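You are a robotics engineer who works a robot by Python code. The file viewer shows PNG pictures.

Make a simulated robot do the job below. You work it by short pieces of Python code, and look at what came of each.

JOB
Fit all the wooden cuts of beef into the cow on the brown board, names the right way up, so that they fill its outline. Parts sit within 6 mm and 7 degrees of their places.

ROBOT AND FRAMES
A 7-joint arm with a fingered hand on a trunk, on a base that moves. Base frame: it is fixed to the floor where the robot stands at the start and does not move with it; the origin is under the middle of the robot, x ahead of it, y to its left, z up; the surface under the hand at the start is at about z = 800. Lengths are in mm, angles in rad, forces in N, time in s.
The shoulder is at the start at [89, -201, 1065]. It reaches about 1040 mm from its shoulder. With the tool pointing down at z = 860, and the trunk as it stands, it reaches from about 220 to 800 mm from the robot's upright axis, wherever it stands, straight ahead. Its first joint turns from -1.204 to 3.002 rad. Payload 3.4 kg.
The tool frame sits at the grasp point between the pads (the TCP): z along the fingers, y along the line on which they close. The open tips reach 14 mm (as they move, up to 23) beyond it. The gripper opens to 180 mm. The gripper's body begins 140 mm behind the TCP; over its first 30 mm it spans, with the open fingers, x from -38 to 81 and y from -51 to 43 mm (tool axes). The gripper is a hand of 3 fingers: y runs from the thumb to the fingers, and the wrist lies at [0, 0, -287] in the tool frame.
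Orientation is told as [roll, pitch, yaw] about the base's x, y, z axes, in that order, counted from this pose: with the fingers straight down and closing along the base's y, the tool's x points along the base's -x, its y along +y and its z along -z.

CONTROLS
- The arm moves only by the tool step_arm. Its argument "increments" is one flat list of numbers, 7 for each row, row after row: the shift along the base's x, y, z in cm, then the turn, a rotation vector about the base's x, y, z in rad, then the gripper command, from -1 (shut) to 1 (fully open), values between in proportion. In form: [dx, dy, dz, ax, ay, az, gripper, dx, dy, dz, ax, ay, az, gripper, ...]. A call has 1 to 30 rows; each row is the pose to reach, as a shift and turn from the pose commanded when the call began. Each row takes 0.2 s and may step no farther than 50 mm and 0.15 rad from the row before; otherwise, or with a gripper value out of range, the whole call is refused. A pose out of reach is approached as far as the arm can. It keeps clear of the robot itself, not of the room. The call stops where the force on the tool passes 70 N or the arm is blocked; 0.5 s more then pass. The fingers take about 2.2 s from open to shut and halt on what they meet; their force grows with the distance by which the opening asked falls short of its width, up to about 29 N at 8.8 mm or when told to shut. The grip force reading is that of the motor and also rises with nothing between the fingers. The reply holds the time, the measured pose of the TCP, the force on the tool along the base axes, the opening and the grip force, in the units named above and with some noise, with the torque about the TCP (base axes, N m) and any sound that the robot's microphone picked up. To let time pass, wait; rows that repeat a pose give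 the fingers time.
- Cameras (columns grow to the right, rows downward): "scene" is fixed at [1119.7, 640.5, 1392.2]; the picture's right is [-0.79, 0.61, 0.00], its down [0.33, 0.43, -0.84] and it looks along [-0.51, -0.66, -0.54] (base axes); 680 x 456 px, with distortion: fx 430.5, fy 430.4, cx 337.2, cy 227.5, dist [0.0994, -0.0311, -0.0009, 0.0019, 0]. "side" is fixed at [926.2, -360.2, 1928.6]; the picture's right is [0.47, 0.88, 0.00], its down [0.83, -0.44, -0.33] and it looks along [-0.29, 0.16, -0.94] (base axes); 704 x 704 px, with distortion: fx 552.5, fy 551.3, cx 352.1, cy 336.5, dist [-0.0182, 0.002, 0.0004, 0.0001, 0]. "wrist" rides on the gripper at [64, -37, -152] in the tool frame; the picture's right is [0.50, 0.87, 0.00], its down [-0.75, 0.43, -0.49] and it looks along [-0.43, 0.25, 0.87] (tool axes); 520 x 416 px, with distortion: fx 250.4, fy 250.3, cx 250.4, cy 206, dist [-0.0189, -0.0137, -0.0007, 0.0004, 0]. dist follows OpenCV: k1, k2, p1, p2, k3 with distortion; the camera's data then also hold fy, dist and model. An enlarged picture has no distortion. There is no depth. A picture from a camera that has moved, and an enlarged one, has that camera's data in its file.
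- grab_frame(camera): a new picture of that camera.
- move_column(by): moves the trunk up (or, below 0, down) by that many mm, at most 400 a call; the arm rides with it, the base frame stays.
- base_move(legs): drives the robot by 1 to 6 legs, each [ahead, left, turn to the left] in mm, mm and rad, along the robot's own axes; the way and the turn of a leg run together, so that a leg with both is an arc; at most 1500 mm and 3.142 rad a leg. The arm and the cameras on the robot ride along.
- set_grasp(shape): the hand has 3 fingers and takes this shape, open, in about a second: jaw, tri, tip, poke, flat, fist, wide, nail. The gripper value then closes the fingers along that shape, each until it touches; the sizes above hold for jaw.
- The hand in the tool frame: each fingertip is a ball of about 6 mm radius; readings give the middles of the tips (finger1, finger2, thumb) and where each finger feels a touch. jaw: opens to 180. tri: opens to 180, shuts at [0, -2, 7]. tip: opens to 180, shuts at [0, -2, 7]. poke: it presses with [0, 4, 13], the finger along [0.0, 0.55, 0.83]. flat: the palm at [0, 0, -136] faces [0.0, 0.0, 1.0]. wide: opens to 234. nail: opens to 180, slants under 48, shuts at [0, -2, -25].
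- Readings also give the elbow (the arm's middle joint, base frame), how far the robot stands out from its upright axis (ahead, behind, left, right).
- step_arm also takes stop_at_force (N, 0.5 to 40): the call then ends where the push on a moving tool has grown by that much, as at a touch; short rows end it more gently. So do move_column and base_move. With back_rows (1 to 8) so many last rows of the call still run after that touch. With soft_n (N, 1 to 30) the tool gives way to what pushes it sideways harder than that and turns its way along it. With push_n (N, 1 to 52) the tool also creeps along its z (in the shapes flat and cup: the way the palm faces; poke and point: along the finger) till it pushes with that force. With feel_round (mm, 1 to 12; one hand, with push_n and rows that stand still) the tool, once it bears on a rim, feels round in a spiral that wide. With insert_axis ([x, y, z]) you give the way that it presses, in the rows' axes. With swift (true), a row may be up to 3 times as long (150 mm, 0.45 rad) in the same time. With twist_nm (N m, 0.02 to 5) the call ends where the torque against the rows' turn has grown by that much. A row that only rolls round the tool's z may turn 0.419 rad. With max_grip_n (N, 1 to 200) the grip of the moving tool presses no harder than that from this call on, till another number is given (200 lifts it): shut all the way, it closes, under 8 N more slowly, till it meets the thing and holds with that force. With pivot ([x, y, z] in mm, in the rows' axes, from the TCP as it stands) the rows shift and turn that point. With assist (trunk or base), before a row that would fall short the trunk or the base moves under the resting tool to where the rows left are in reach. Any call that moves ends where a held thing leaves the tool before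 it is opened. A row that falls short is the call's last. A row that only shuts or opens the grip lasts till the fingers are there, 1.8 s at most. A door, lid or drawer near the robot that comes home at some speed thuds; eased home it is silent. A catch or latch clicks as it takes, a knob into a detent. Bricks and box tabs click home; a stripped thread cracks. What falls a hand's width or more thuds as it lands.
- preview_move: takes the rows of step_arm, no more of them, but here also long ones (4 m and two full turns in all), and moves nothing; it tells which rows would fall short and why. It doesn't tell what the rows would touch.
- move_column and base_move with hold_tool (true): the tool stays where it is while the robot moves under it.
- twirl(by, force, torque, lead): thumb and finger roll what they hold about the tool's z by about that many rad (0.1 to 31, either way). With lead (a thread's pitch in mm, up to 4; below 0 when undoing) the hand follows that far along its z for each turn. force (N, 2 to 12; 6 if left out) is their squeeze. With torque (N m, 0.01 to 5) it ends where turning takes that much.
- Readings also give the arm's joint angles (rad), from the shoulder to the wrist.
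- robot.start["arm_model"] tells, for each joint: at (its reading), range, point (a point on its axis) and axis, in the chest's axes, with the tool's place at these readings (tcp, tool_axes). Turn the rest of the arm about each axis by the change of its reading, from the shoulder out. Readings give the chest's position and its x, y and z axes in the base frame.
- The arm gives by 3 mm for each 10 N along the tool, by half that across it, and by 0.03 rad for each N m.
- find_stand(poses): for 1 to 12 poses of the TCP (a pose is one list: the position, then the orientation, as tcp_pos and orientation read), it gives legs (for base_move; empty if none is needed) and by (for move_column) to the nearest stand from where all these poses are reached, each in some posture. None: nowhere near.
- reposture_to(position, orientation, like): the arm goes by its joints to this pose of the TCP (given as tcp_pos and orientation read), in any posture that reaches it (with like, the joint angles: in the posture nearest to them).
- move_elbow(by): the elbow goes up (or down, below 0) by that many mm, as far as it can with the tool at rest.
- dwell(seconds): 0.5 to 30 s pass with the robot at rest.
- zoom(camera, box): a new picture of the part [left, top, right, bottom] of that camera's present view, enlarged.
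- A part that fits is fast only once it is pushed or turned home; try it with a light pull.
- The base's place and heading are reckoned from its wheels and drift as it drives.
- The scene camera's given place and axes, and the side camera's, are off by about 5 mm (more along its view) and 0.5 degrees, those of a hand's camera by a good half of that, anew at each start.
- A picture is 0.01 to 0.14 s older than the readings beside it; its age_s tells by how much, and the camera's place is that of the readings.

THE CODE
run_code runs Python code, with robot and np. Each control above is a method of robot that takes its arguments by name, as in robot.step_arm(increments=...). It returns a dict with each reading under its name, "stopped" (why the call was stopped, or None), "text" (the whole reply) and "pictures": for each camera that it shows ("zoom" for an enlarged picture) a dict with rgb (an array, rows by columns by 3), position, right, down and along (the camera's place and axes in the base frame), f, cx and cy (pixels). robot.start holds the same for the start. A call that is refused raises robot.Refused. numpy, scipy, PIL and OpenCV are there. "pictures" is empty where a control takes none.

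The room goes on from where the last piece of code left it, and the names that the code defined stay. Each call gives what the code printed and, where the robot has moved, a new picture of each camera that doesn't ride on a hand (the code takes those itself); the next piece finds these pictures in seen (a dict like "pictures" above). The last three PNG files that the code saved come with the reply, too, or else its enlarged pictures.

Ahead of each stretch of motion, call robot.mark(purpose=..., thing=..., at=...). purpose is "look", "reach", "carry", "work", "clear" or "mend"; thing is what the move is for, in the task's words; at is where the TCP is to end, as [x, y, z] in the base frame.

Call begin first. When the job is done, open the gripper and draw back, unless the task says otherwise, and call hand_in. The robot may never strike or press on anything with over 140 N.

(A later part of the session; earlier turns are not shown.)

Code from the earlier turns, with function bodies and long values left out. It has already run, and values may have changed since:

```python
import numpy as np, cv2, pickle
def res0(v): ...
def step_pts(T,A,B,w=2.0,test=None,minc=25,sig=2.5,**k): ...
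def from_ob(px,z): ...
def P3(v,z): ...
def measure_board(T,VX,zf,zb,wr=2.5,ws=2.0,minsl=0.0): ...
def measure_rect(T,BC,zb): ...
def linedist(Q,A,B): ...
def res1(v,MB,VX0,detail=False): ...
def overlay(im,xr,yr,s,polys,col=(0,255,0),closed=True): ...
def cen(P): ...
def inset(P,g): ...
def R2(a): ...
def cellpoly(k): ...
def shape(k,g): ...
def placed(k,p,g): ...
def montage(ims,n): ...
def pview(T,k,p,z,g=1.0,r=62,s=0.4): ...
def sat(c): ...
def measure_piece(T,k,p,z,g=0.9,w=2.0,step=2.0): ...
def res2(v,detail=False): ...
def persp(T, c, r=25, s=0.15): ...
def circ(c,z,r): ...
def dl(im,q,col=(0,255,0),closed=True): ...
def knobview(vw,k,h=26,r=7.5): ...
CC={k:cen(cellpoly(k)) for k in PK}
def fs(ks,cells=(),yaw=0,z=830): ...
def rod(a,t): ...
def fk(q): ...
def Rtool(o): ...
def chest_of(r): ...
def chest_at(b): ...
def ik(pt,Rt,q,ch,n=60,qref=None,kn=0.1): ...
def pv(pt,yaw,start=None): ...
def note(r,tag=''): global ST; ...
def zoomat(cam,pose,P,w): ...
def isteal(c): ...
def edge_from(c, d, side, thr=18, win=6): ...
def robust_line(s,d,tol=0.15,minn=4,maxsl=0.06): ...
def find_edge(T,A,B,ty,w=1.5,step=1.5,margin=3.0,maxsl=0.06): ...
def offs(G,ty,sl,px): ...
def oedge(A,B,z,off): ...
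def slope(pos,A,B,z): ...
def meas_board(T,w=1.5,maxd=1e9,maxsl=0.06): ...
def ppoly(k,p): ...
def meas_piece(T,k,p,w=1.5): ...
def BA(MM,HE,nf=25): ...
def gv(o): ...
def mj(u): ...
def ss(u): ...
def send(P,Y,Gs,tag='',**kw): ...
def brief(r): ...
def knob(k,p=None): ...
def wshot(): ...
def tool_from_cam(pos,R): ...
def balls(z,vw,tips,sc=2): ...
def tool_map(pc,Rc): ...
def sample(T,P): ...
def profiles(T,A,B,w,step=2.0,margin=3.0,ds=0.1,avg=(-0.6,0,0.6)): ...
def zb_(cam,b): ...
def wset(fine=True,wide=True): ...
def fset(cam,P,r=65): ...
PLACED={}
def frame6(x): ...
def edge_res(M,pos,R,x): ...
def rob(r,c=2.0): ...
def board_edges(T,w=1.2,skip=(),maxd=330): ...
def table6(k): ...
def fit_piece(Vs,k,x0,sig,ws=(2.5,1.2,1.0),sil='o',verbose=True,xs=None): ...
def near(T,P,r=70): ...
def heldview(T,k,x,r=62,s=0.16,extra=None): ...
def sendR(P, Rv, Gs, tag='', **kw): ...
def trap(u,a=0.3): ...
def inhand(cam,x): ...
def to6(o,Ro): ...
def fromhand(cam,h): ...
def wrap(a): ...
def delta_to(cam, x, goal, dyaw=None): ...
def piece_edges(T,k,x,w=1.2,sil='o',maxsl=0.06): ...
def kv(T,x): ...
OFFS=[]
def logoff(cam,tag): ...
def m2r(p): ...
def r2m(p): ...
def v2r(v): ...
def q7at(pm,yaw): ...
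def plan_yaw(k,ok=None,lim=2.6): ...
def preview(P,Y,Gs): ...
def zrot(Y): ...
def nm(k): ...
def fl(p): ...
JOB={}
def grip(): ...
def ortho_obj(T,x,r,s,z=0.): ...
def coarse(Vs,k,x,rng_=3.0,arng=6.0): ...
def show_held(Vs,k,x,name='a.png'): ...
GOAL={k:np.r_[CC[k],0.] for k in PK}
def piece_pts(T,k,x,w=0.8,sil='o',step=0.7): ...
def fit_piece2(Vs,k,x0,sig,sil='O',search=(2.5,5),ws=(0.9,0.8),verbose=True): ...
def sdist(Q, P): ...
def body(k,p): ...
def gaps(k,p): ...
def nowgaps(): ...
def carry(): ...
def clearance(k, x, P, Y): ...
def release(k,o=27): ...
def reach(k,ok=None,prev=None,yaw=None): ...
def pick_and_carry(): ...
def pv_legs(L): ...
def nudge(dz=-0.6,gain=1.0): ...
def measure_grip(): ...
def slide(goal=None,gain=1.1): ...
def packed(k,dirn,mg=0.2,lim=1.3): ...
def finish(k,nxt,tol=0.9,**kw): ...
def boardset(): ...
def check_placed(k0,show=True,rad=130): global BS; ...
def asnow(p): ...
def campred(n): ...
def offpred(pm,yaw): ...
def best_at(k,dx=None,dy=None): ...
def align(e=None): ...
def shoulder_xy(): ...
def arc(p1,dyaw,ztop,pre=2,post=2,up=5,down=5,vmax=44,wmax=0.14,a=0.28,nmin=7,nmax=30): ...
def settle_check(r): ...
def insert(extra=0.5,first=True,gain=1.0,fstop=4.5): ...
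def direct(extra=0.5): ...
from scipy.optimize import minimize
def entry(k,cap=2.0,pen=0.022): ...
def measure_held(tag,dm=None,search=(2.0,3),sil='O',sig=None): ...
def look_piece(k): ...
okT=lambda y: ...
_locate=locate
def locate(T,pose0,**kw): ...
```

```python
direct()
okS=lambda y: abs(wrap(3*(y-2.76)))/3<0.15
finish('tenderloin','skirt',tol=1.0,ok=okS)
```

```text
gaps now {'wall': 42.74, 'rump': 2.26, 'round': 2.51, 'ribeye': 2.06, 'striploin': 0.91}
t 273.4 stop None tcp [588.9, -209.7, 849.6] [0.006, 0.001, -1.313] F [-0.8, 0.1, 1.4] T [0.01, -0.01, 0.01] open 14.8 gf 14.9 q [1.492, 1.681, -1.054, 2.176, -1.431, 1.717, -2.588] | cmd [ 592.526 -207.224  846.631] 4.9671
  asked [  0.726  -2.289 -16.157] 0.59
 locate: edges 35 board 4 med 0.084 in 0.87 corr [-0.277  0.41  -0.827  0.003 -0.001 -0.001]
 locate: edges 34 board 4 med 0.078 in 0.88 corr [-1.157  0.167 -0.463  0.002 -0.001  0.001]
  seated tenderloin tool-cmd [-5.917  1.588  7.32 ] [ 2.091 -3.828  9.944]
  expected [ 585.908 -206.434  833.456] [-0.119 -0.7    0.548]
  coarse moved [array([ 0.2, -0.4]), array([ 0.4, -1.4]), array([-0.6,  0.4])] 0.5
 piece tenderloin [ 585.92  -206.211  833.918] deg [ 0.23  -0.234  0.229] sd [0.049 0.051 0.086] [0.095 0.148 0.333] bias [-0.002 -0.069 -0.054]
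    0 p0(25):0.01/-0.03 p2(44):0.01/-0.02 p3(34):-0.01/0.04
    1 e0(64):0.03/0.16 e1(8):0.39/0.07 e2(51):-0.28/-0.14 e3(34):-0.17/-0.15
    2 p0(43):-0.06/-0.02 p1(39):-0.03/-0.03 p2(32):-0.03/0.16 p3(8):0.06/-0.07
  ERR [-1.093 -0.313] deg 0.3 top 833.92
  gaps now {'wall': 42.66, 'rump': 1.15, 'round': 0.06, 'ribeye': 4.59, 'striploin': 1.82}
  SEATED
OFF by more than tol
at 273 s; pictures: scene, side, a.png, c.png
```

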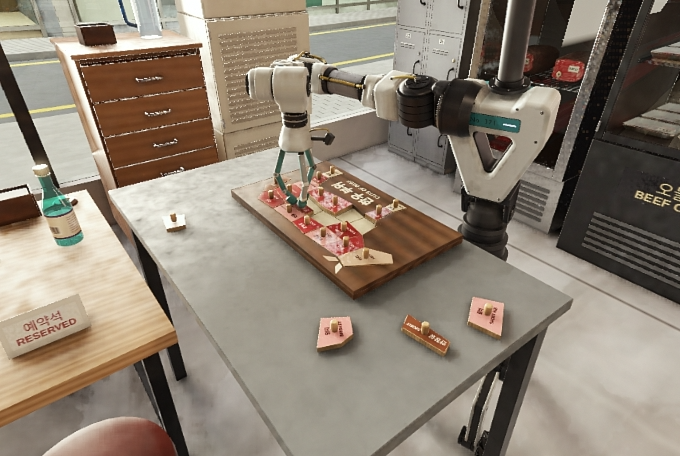

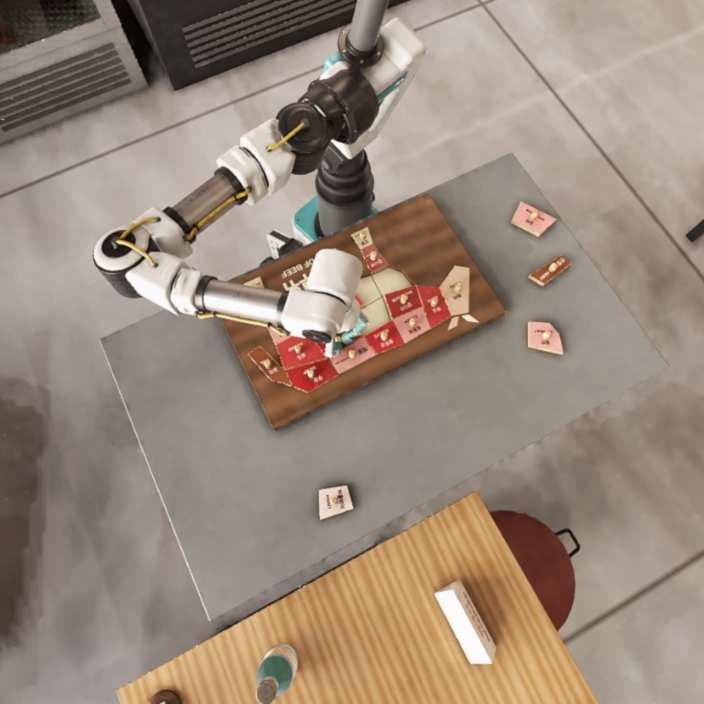

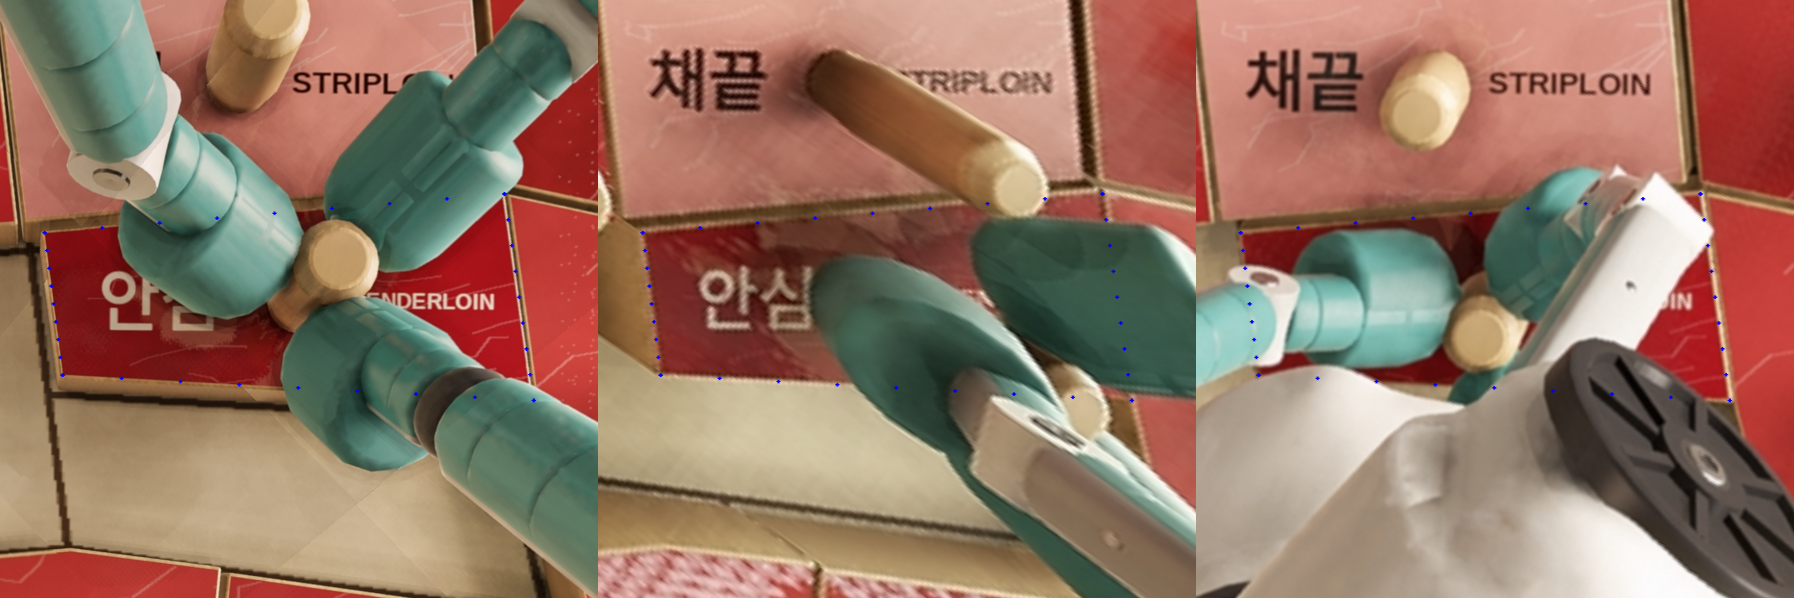

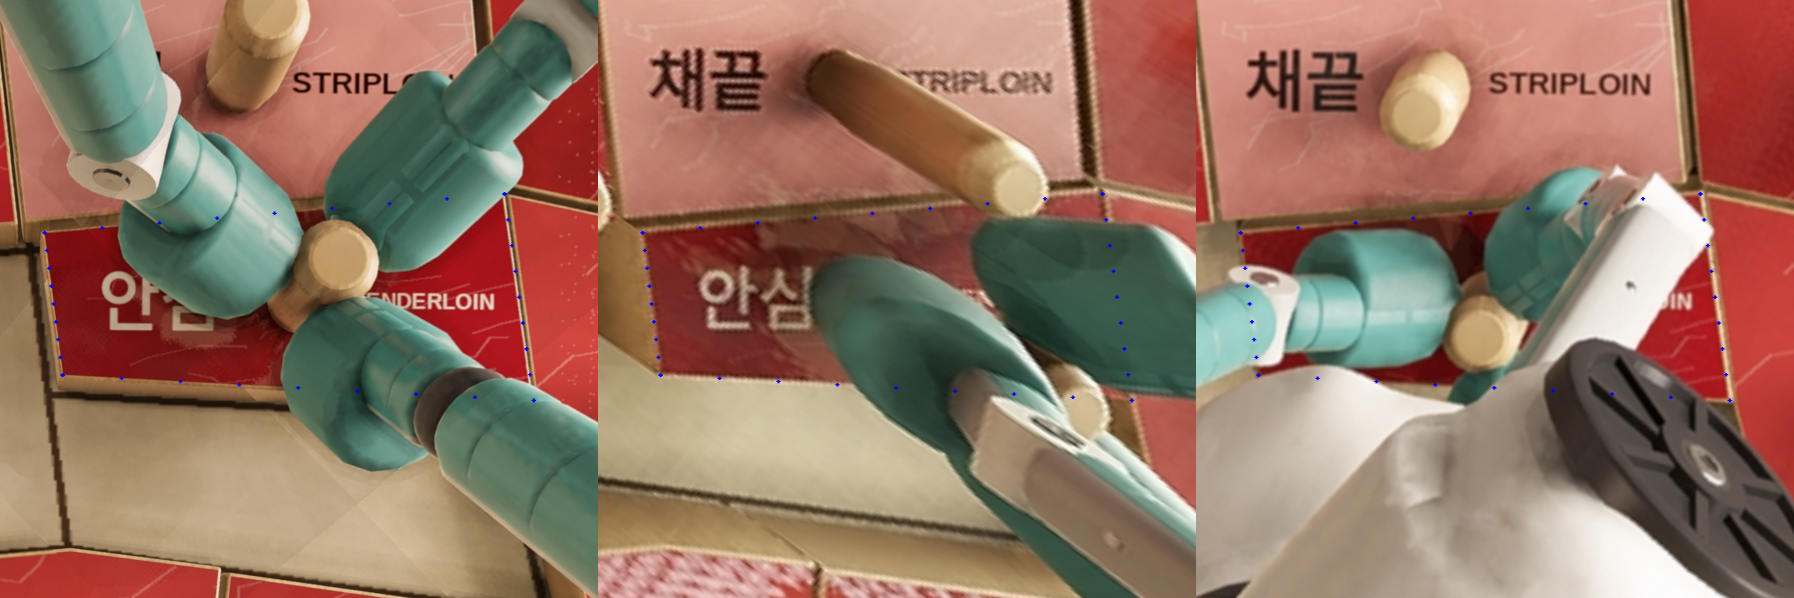

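```python
def room(k):
    g=np.r_[CC[k],0.]
    def c(v): return -min(gaps(k,g+[v[0],v[1],v[2]/50]).values())+0.02*(v[0]**2+v[1]**2)
    r=min((minimize(c,s,method='Nelder-Mead',options=dict(xatol=0.02,fatol=0.003,initial_simplex=np.array(s)+np.vstack([np.zeros(3),0.6*np.eye(3)]))) for s in ([0,0,0],[1,1,0],[-1,1,0])),key=lambda r:r.fun)
    print(k,r.x,{a:round(float(b),2) for a,b in gaps(k,g+[r.x[0],r.x[1],r.x[2]/50]).items()})
room('skirt')
keep=PLACED['tenderloin'].copy(); PLACED['tenderloin'][0]+=1.3; room('skirt'); PLACED['tenderloin']=keep
```

```text
skirt [ 0.365 -0.255  0.2  ] {'wall': 41.27, 'navel': 1.04, 'knuckle': 1.97, 'flank': 1.97, 'round': 1.04, 'tenderloin': 1.04}
skirt [1.092 0.59  0.196] {'wall': 41.96, 'navel': 1.65, 'knuckle': 3.08, 'flank': 2.58, 'round': 1.68, 'tenderloin': 1.65}
at 273 s; pictures: none, as the robot has not moved
```

```python
GOAL['tenderloin']=np.r_[CC['tenderloin']+[1.35,-1.0],0.002]
slide(gain=1.15)
finish('tenderloin','skirt',tol=1.2,ok=okS)
```

```text
t 274.0 stop None tcp [590.4, -209.4, 849.5] [0.006, 0.001, -1.313] F [-1.0, -0.3, 0.3] T [0.0, 0.03, -0.02] open 14.8 gf 14.9 q [1.492, 1.677, -1.052, 2.171, -1.433, 1.719, -2.588] | cmd [ 593.971 -206.834  846.831] 4.9671
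  asked [1.442 0.398 0.2  ] 0.0
 locate: edges 40 board 4 med 0.106 in 0.8 corr [-0.79   0.293 -0.525  0.002  0.    -0.002]
 locate: edges 39 board 4 med 0.1 in 0.78 corr [-0.241  0.108  0.253  0.    -0.     0.001]
  seated2 tenderloin tool-cmd [-5.952  1.252  7.112] [ 2.38  -3.655  9.224]
  expected [ 587.326 -206.152  833.909] [ 0.189 -0.217  0.239]
  coarse moved [array([0.3, 0.7]), array([-0.1, -0.7]), array([0.7, 0.7])] -0.5
 piece tenderloin [ 587.234 -206.145  833.757] deg [-0.244  0.113 -0.238] sd [0.066 0.046 0.091] [0.117 0.12  0.32 ] bias [-0.069 -0.031 -0.095]
    0 p0(25):-0.01/0.02 p1(46):-0.09/-0.03 p2(45):0.02/0.01 p3(34):-0.03/0.03
    1 e1(8):0.72/0.65 e2(52):-0.07/-0.10 e3(34):-0.26/-0.08
    2 p0(43):0.04/-0.01 p1(37):0.02/-0.03 p3(8):-0.23/-0.07
  ERR [ 0.126 -0.233] deg -0.36 top 833.76
  gaps now {'wall': 41.57, 'rump': 0.07, 'round': 0.04, 'ribeye': 4.46, 'striploin': 0.39}
plan skirt yaw 4.97 rot -0.22 q7 -1.98 -2.35 q4 1.39 2.24 q2 0.25 1.74 err 0.0 0.0
released 26.3 [0.7, -0.3, -0.5]
t 280.1 stop None tcp [657.9, 291.3, 835.5] [0.006, -0.001, -1.313] F [-0.2, -0.1, -0.2] T [0.0, 0.0, -0.02] open 31.6 gf 0.2 q [1.855, 0.253, -1.482, 1.41, -1.548, 1.677, -1.943] | cmd [659.756 292.969 831.707] 4.9671
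  navel off [ 0.01 -0.3 ] 0.65 deg top 833.37 sd 0.07 moved [-0.1  0.1] 
  knuckle off [ 0.66 -0.51] -0.05 deg top 833.47 sd 0.14 moved [0. 0.] 
  flank off [-0.34 -0.15] 0.01 deg top 833.66 sd 0.09 moved [ 0. -0.] 
  rump off [0.37 0.51] 0.07 deg top 833.27 sd 0.07 moved [-0.1  0.1] 
  round off [ 0.55 -0.11] -0.45 deg top 833.48 sd 0.07 moved [0.4 0.2] 
  ribeye off [0.05 1.73] -0.07 deg top 833.46 sd 0.07 moved [ 0. -0.] 
  striploin off [0.62 1.98] 0.06 deg top 833.69 sd 0.19 moved [-0.   0.3] 
  tenderloin off [ 1.43 -1.23] -0.17 deg top 833.68 sd 0.07 moved [-0.  0.] 
 locate: edges 11 board 2 med 0.048 in 1.0 corr [ 0.029  0.173 -0.637 -0.001  0.001 -0.001]
 locate: edges 11 board 2 med 0.049 in 1.0 corr [ 0.928 -0.757 -1.169 -0.001  0.001 -0.001]
  pre skirt tool-cmd [-8.246 -0.382  6.926] [ 1.629 -5.773 10.77 ]
  piece seen off by [ 0.434 -0.106]
  centring shift [ 0.294 -0.236 -0.72 ]
at 280 s; pictures: scene, side, c.png, b.png, a.png
```

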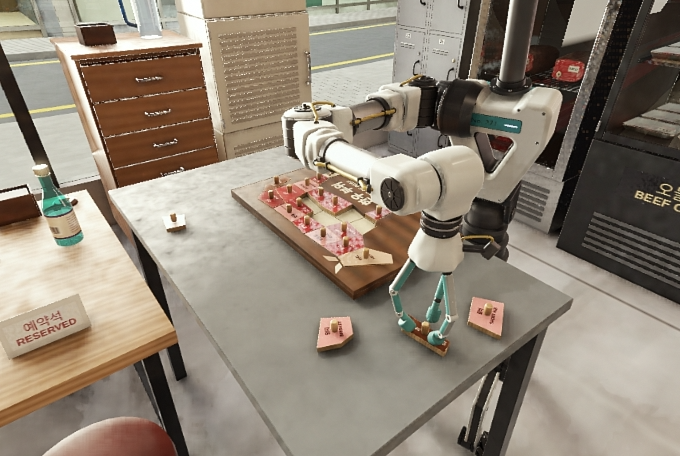

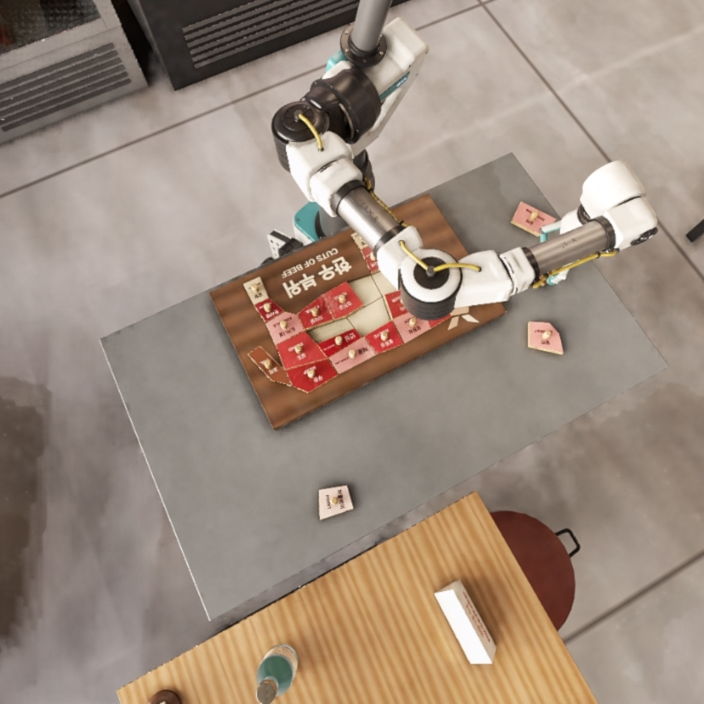

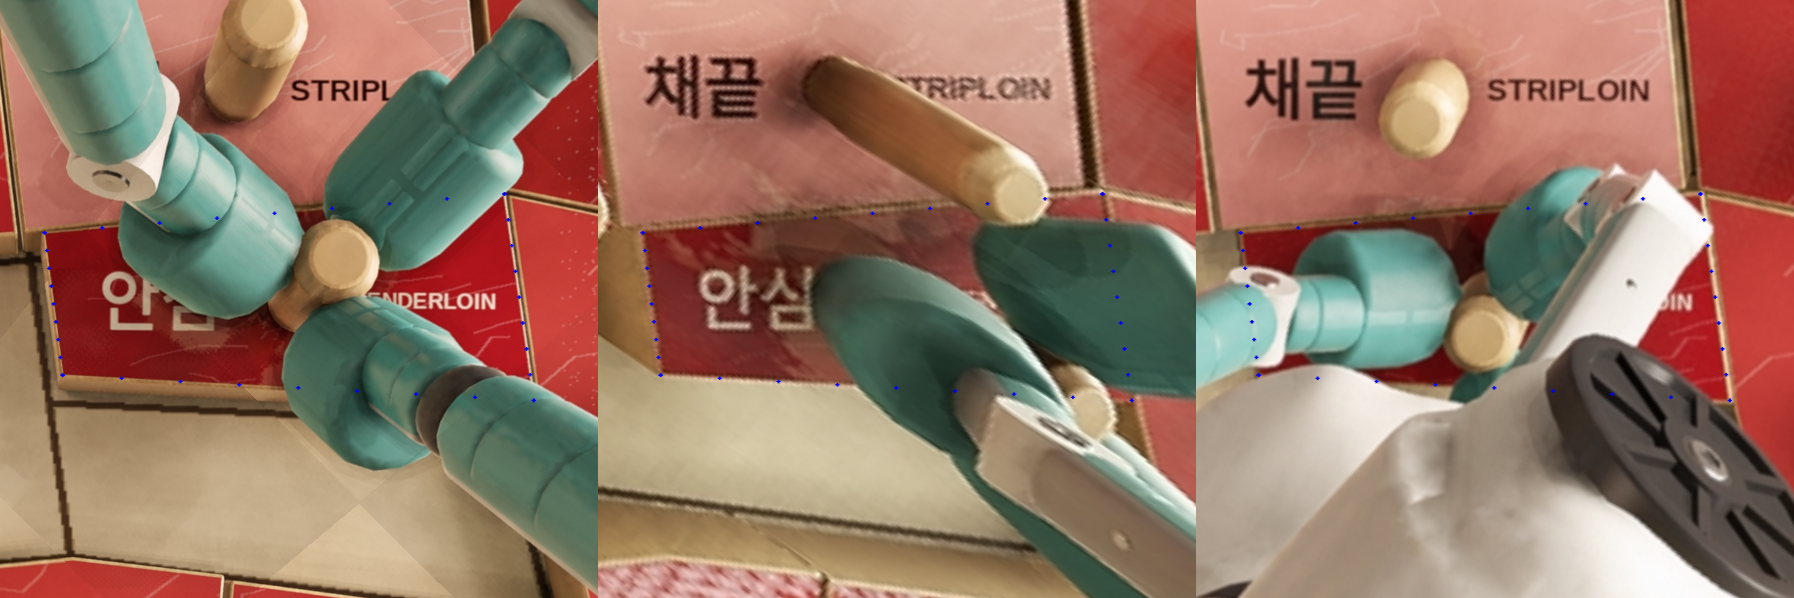

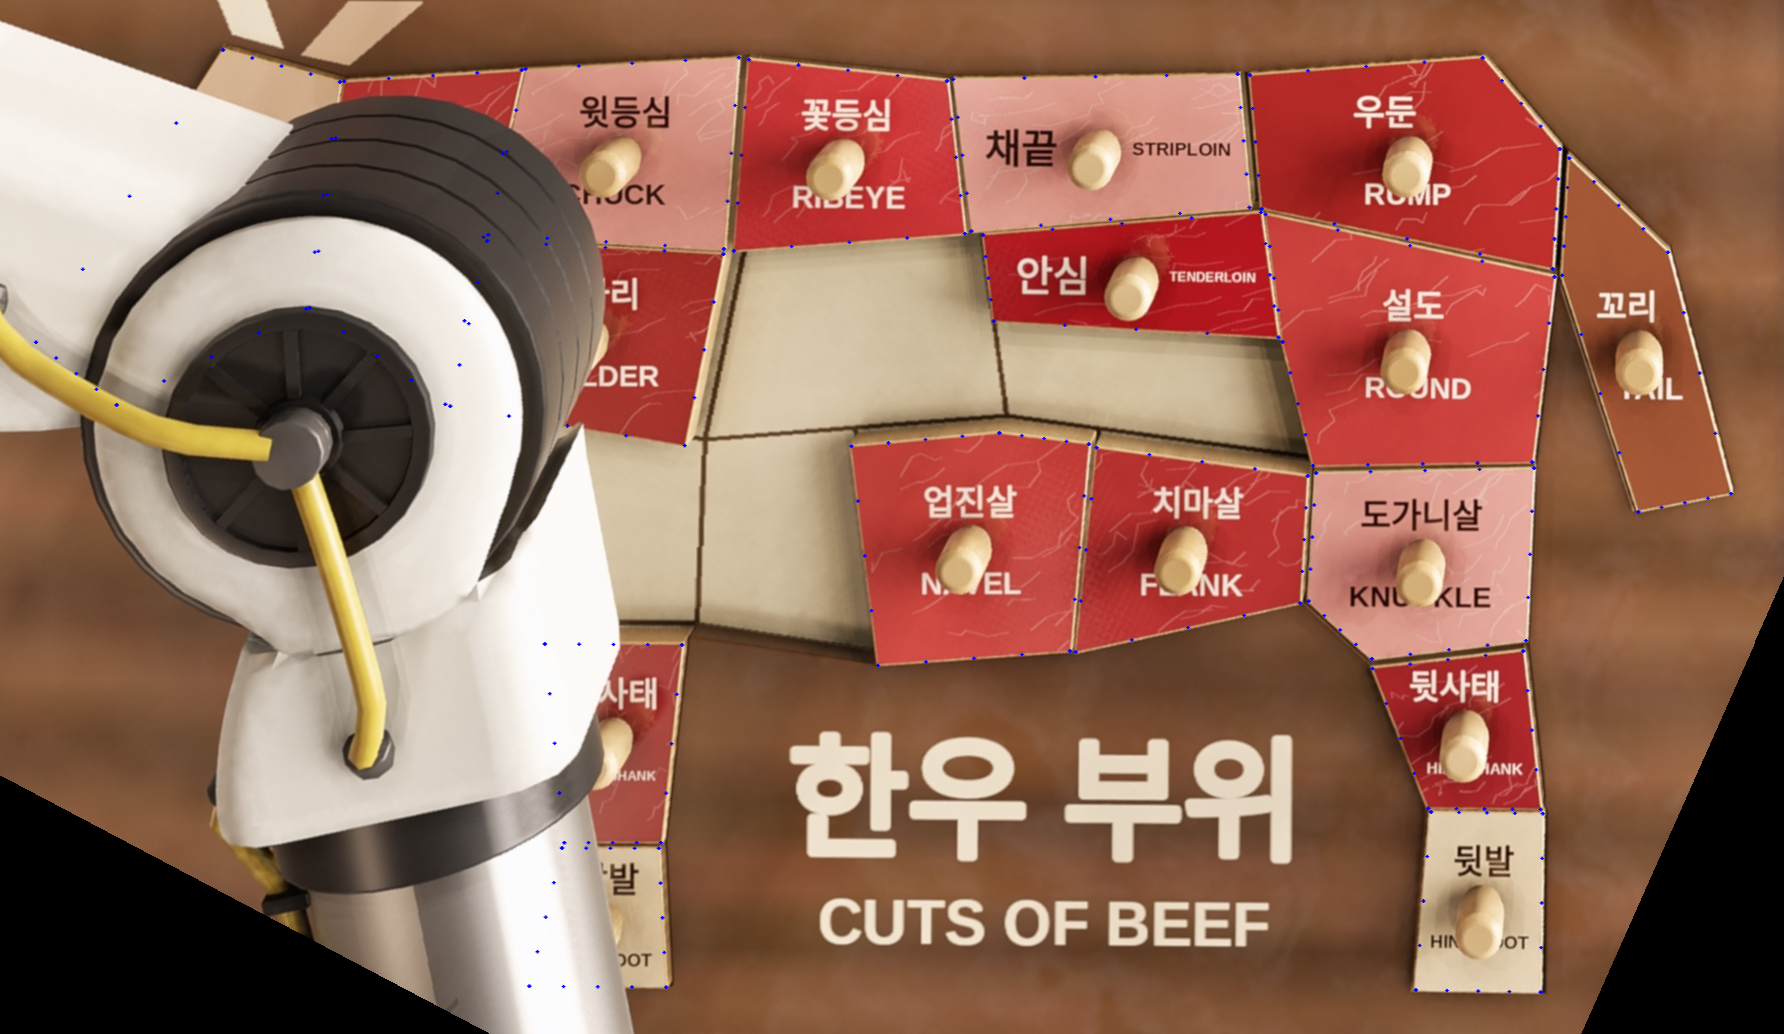

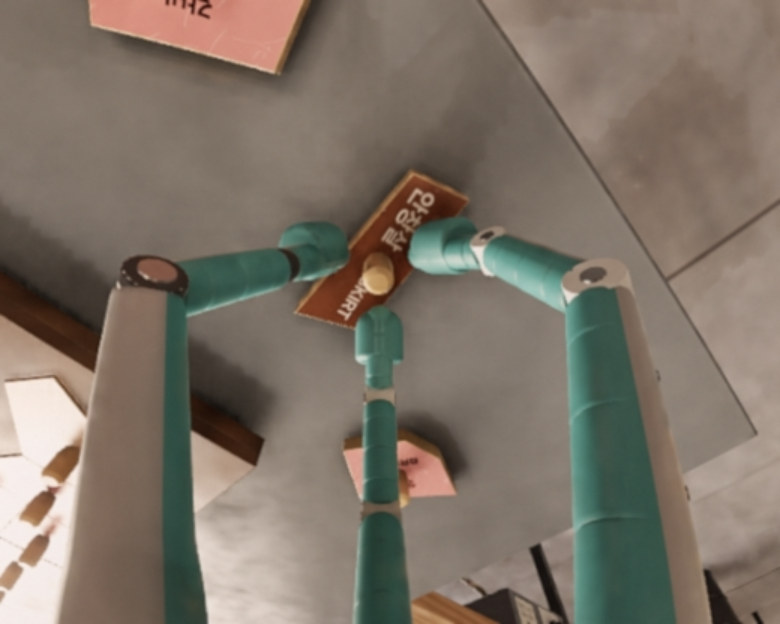

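```python
packed('skirt',(0.8,-1),mg=0.35,lim=1.0); pick_and_carry()
```

```text
goal skirt [ 0.743 -0.788] -0.12
t 281.4 stop None tcp [657.9, 291.3, 835.4] [0.006, -0.001, -1.313] F [-0.6, 0.3, 0.2] T [-0.01, 0.0, 0.01] open 19.1 gf 15.0 q [1.855, 0.253, -1.482, 1.41, -1.548, 1.677, -1.943] | cmd [659.756 292.969 831.707] 4.9671
  touch [[5.3, 1.9, 5.4], [-5.5, 2.7, 5.6], [-2.1, -8.7, 4.9]]
 locate: edges 5 board 2 med 0.016 in 1.0 corr [ 0.442  0.316  0.032  0.001 -0.001  0.   ]
  grip skirt tool-cmd [-8.003 -0.296  6.968] [ 1.728 -4.175 10.091]
  coarse moved [array([ 0.2, -1.7]), array([-1.2, -2.1]), array([-0.1, -0.9])] 4.5
 piece skirt [650.088 290.843 817.877] deg [16.793  0.156  0.404] sd [0.032 0.039 0.06 ] [0.064 0.104 0.242] bias [-0.029 -0.034 -0.066]
    0 O0(32):0.02/0.03 p0(32):-0.03/-0.03 O1(45):0.08/0.14 p1(45):-0.08/-0.00 p2(77):-0.00/-0.08 p3(37):0.02/-0.01
    1 p0(114):-0.03/-0.04 O1(36):-0.00/-0.05 p1(33):-0.03/-0.04 O2(27):-0.23/0.01 p2(36):-0.09/0.30 p3(37):0.10/0.07
    2 p0(33):-0.47/-0.18 p1(14):0.21/0.11
  piece in tool [-1.342 -2.179 20.788] turned by 3.99
  entry offset [0.224 1.469] -0.05 {'wall': 41.5, 'navel': 1.75, 'knuckle': 3.01, 'flank': 2.23, 'round': 1.75, 'tenderloin': 1.75} | at goal {'wall': 41.37, 'navel': 1.71, 'knuckle': 1.71, 'flank': 2.25, 'round': 0.35, 'tenderloin': 1.86}
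t 286.2 stop None tcp [556.9, -211.4, 865.3] [0.003, -0.001, -1.602] F [-0.4, 0.6, -0.8] T [0.01, -0.03, -0.01] open 18.7 gf 15.1 q [1.878, 1.717, -1.34, 2.255, -1.396, 1.808, -2.255] | cmd [ 559.614 -209.092  863.678] 4.671
 locate: edges 41 board 3 med 0.094 in 0.84 corr [-0.229 -0.331  0.425  0.003 -0.    -0.   ]
  hover skirt tool-cmd [-5.336  1.642  5.838] [-2.075 -3.426 15.96 ]
  expected [ 552.137 -208.778  848.724] [0.166 0.12  0.403]
  coarse moved [array([-0., -0.]), array([-0.4, -1.2]), array([-0.4, -0.2])] -1.0
 piece skirt [ 551.726 -208.745  848.828] deg [-0.36   0.794  0.123] sd [0.033 0.041 0.065] [0.055 0.092 0.26 ] bias [-0.017 -0.024 -0.021]
    0 O0(32):0.02/0.07 p0(33):-0.06/-0.01 O1(44):0.11/0.04 p1(44):-0.09/-0.14 p2(73):-0.02/-0.01 p3(37):0.05/0.00
    1 e0(120):0.18/0.03 O1(5):0.07/0.15 O2(31):-1.00/-0.00 e3(37):-0.17/-0.11
    2 p0(39):-0.05/-0.07 p1(20):0.00/0.04 O2(50):0.26/0.19 p2(55):-0.01/-0.06 O3(12):-0.35/-0.39 p3(14):0.03/0.08
  ERR [-0.643  1.907] deg -0.24 top 848.83
  gaps now {'wall': 40.46, 'navel': 0.86, 'knuckle': 3.23, 'flank': 1.13, 'round': 2.54, 'tenderloin': 2.49}
at 286 s; pictures: scene, side, c.png, a.png
```

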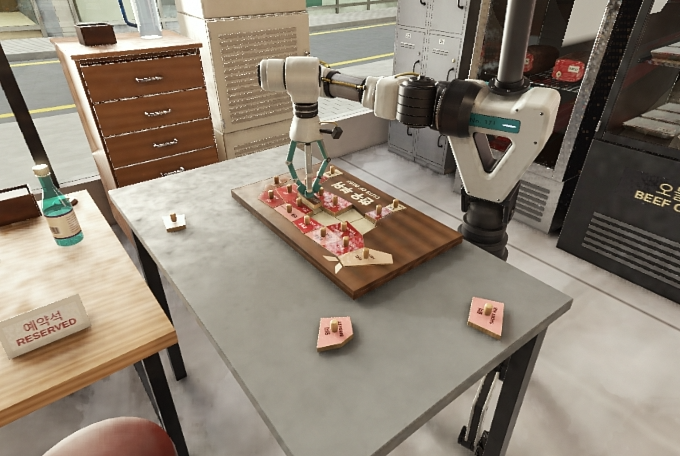

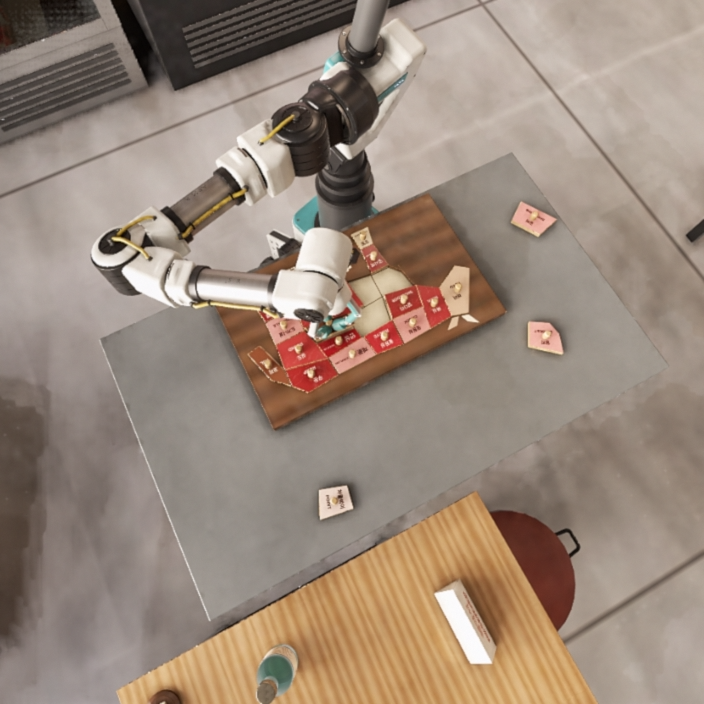

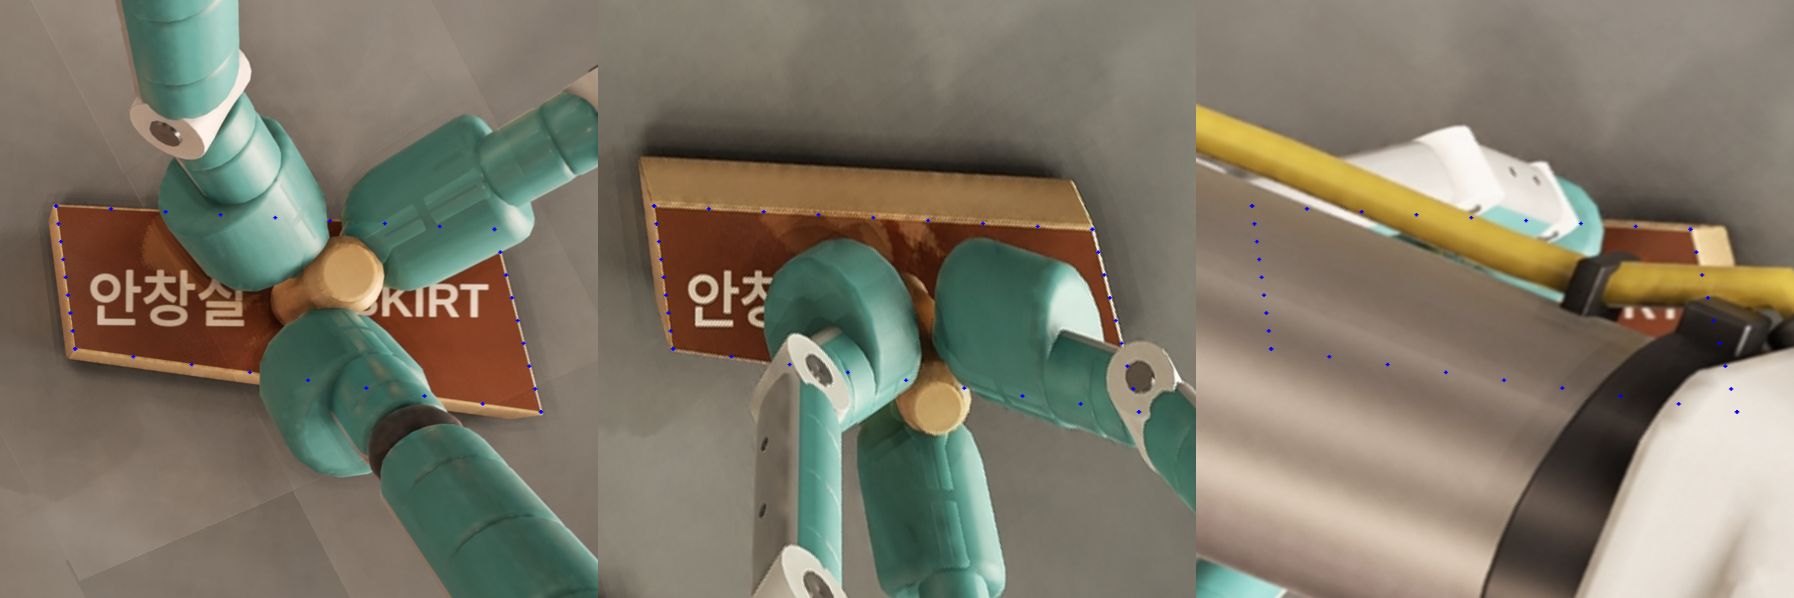

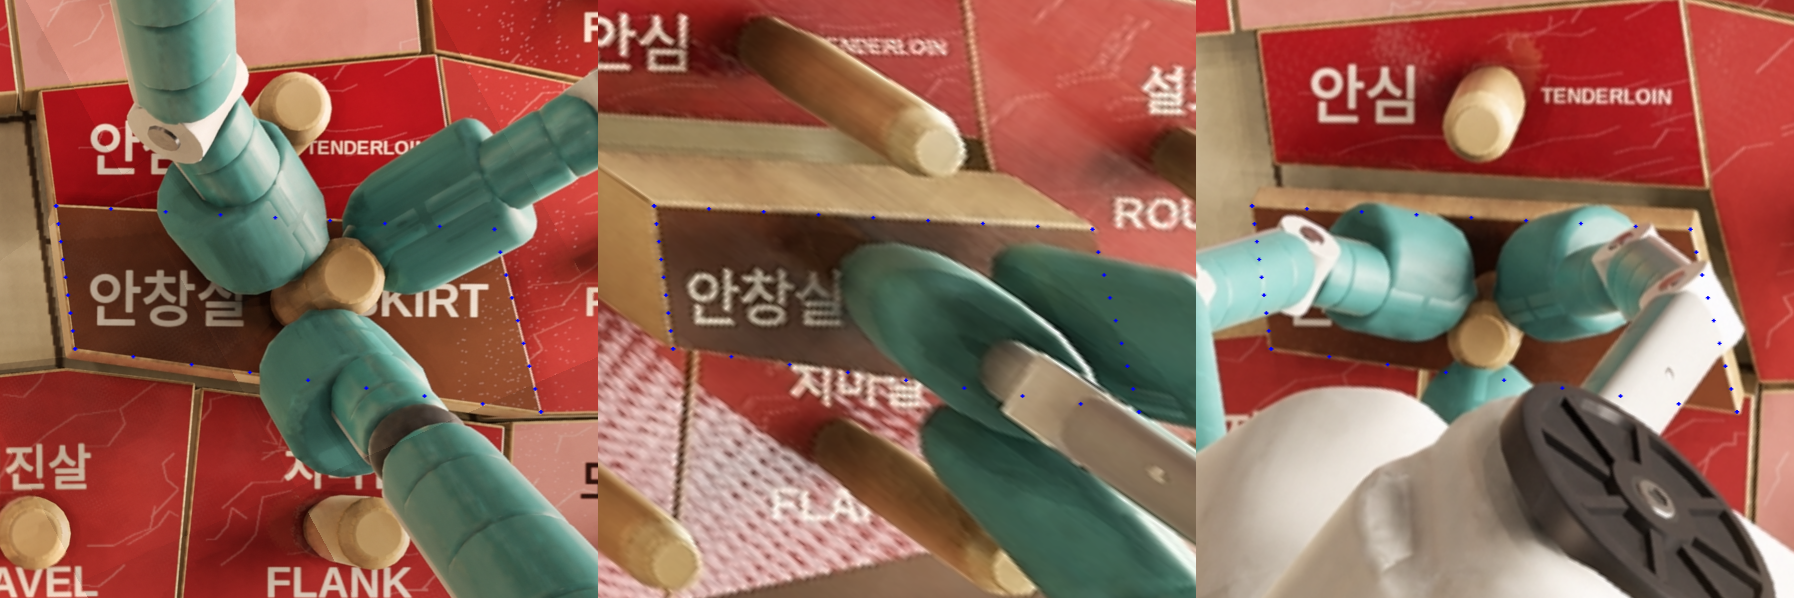

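```python
direct(); finish('skirt','brisket',tol=1.3)
```

```text
gaps now {'wall': 40.46, 'navel': 0.86, 'knuckle': 3.23, 'flank': 1.13, 'round': 2.54, 'tenderloin': 2.49}
t 288.2 stop None tcp [556.8, -211.5, 850.5] [0.003, -0.001, -1.602] F [0.0, -0.2, -0.4] T [0.02, -0.01, -0.02] open 18.3 gf 15.3 q [1.852, 1.731, -1.363, 2.262, -1.424, 1.768, -2.269] | cmd [ 560.24  -210.992  847.95 ] 4.6752
  asked [  0.638  -1.897 -15.729] 0.24
 locate: edges 43 board 3 med 0.082 in 0.91 corr [ 0.65   0.043 -0.586  0.002  0.    -0.   ]
 locate: edges 42 board 3 med 0.079 in 0.92 corr [ 1.017  0.52  -0.914  0.001 -0.001  0.003]
  seated skirt tool-cmd [-4.641  2.147  6.837] [-1.094 -3.566 12.363]
  expected [ 553.051 -210.123  834.096] [-0.328  0.85   0.116]
  coarse moved [array([ 0.2, -0.4]), array([ 0.8, -0. ]), array([ 0.4, -0.4])] 0.0
 piece skirt [ 552.956 -210.176  834.081] deg [-0.361  0.569 -0.341] sd [0.036 0.043 0.071] [0.062 0.117 0.3  ] bias [-0.064 -0.029 -0.043]
    0 p0(32):-0.02/0.01 p1(44):-0.04/-0.01 p2(72):-0.01/-0.00 p3(37):0.04/0.01
    1 e0(82):0.11/0.07 e1(5):1.19/1.18 e2(50):-0.13/-0.20 e3(37):-0.25/-0.11
    2 p0(35):-0.04/-0.07 p1(19):0.03/0.02 p2(60):0.06/0.03 p3(14):-0.09/-0.03
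  ERR [0.651 0.445] deg -0.24 top 834.08
  gaps now {'wall': 41.82, 'navel': 2.38, 'knuckle': 2.44, 'flank': 2.64, 'round': 0.79, 'tenderloin': 1.09}
  SEATED
plan brisket yaw 4.68 rot 0.55 q7 -2.03 -2.16 q4 1.23 2.37 q2 0.45 1.19 err 0.0 0.0
released 28.0 [-0.8, -0.2, 0.1]
t 294.3 stop None tcp [779.9, 185.0, 833.6] [0.004, -0.001, -1.602] F [-1.6, -1.2, -0.4] T [0.03, 0.01, 0.01] open 31.5 gf 0.2 q [1.831, 0.461, -1.452, 1.271, -1.597, 1.702, -2.004] | cmd [783.684 187.802 831.163] 4.6752
  navel off [ 0.07 -0.48] 0.58 deg top 833.59 sd 0.12 moved [ 0.1 -0.2] 
  knuckle off [ 0.63 -0.54] -0.04 deg top 833.61 sd 0.17 moved [-0. -0.] 
  flank off [-0.37 -0.14] 0.01 deg top 833.60 sd 0.10 moved [-0.  0.] 
  rump off [0.39 0.51] 0.08 deg top 833.16 sd 0.07 moved [0. 0.] 
  round off [ 0.58 -0.1 ] -0.48 deg top 833.60 sd 0.09 moved [0. 0.] 
  ribeye off [0.06 1.71] -0.07 deg top 833.39 sd 0.08 moved [ 0. -0.] 
  striploin off [0.6  2.01] 0.24 deg top 833.70 sd 0.18 moved [-0.  0.] 
  tenderloin off [ 1.38 -1.18] -0.17 deg top 833.57 sd 0.08 moved [-0.   0.1] 
  skirt off [ 1.62 -0.84] -0.32 deg top 833.67 sd 0.09 moved [ 0.3 -0.4] 
 locate: edges 3 board 2 med 0.014 in 1.0 corr [-0.679  0.164  0.458 -0.001 -0.001 -0.   ]
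 locate: edges 3 board 2 med 0.014 in 1.0 corr [ 0.169 -0.262  0.162 -0.001 -0.001 -0.   ]
  pre brisket tool-cmd [-8.211  0.357  6.474] [-4.749 -5.669 12.135]
  piece seen off by [-0.066  0.275]
  centring shift [0.4   1.064 0.275]
at 294 s; pictures: scene, side, c.png, b.png, a.png
```

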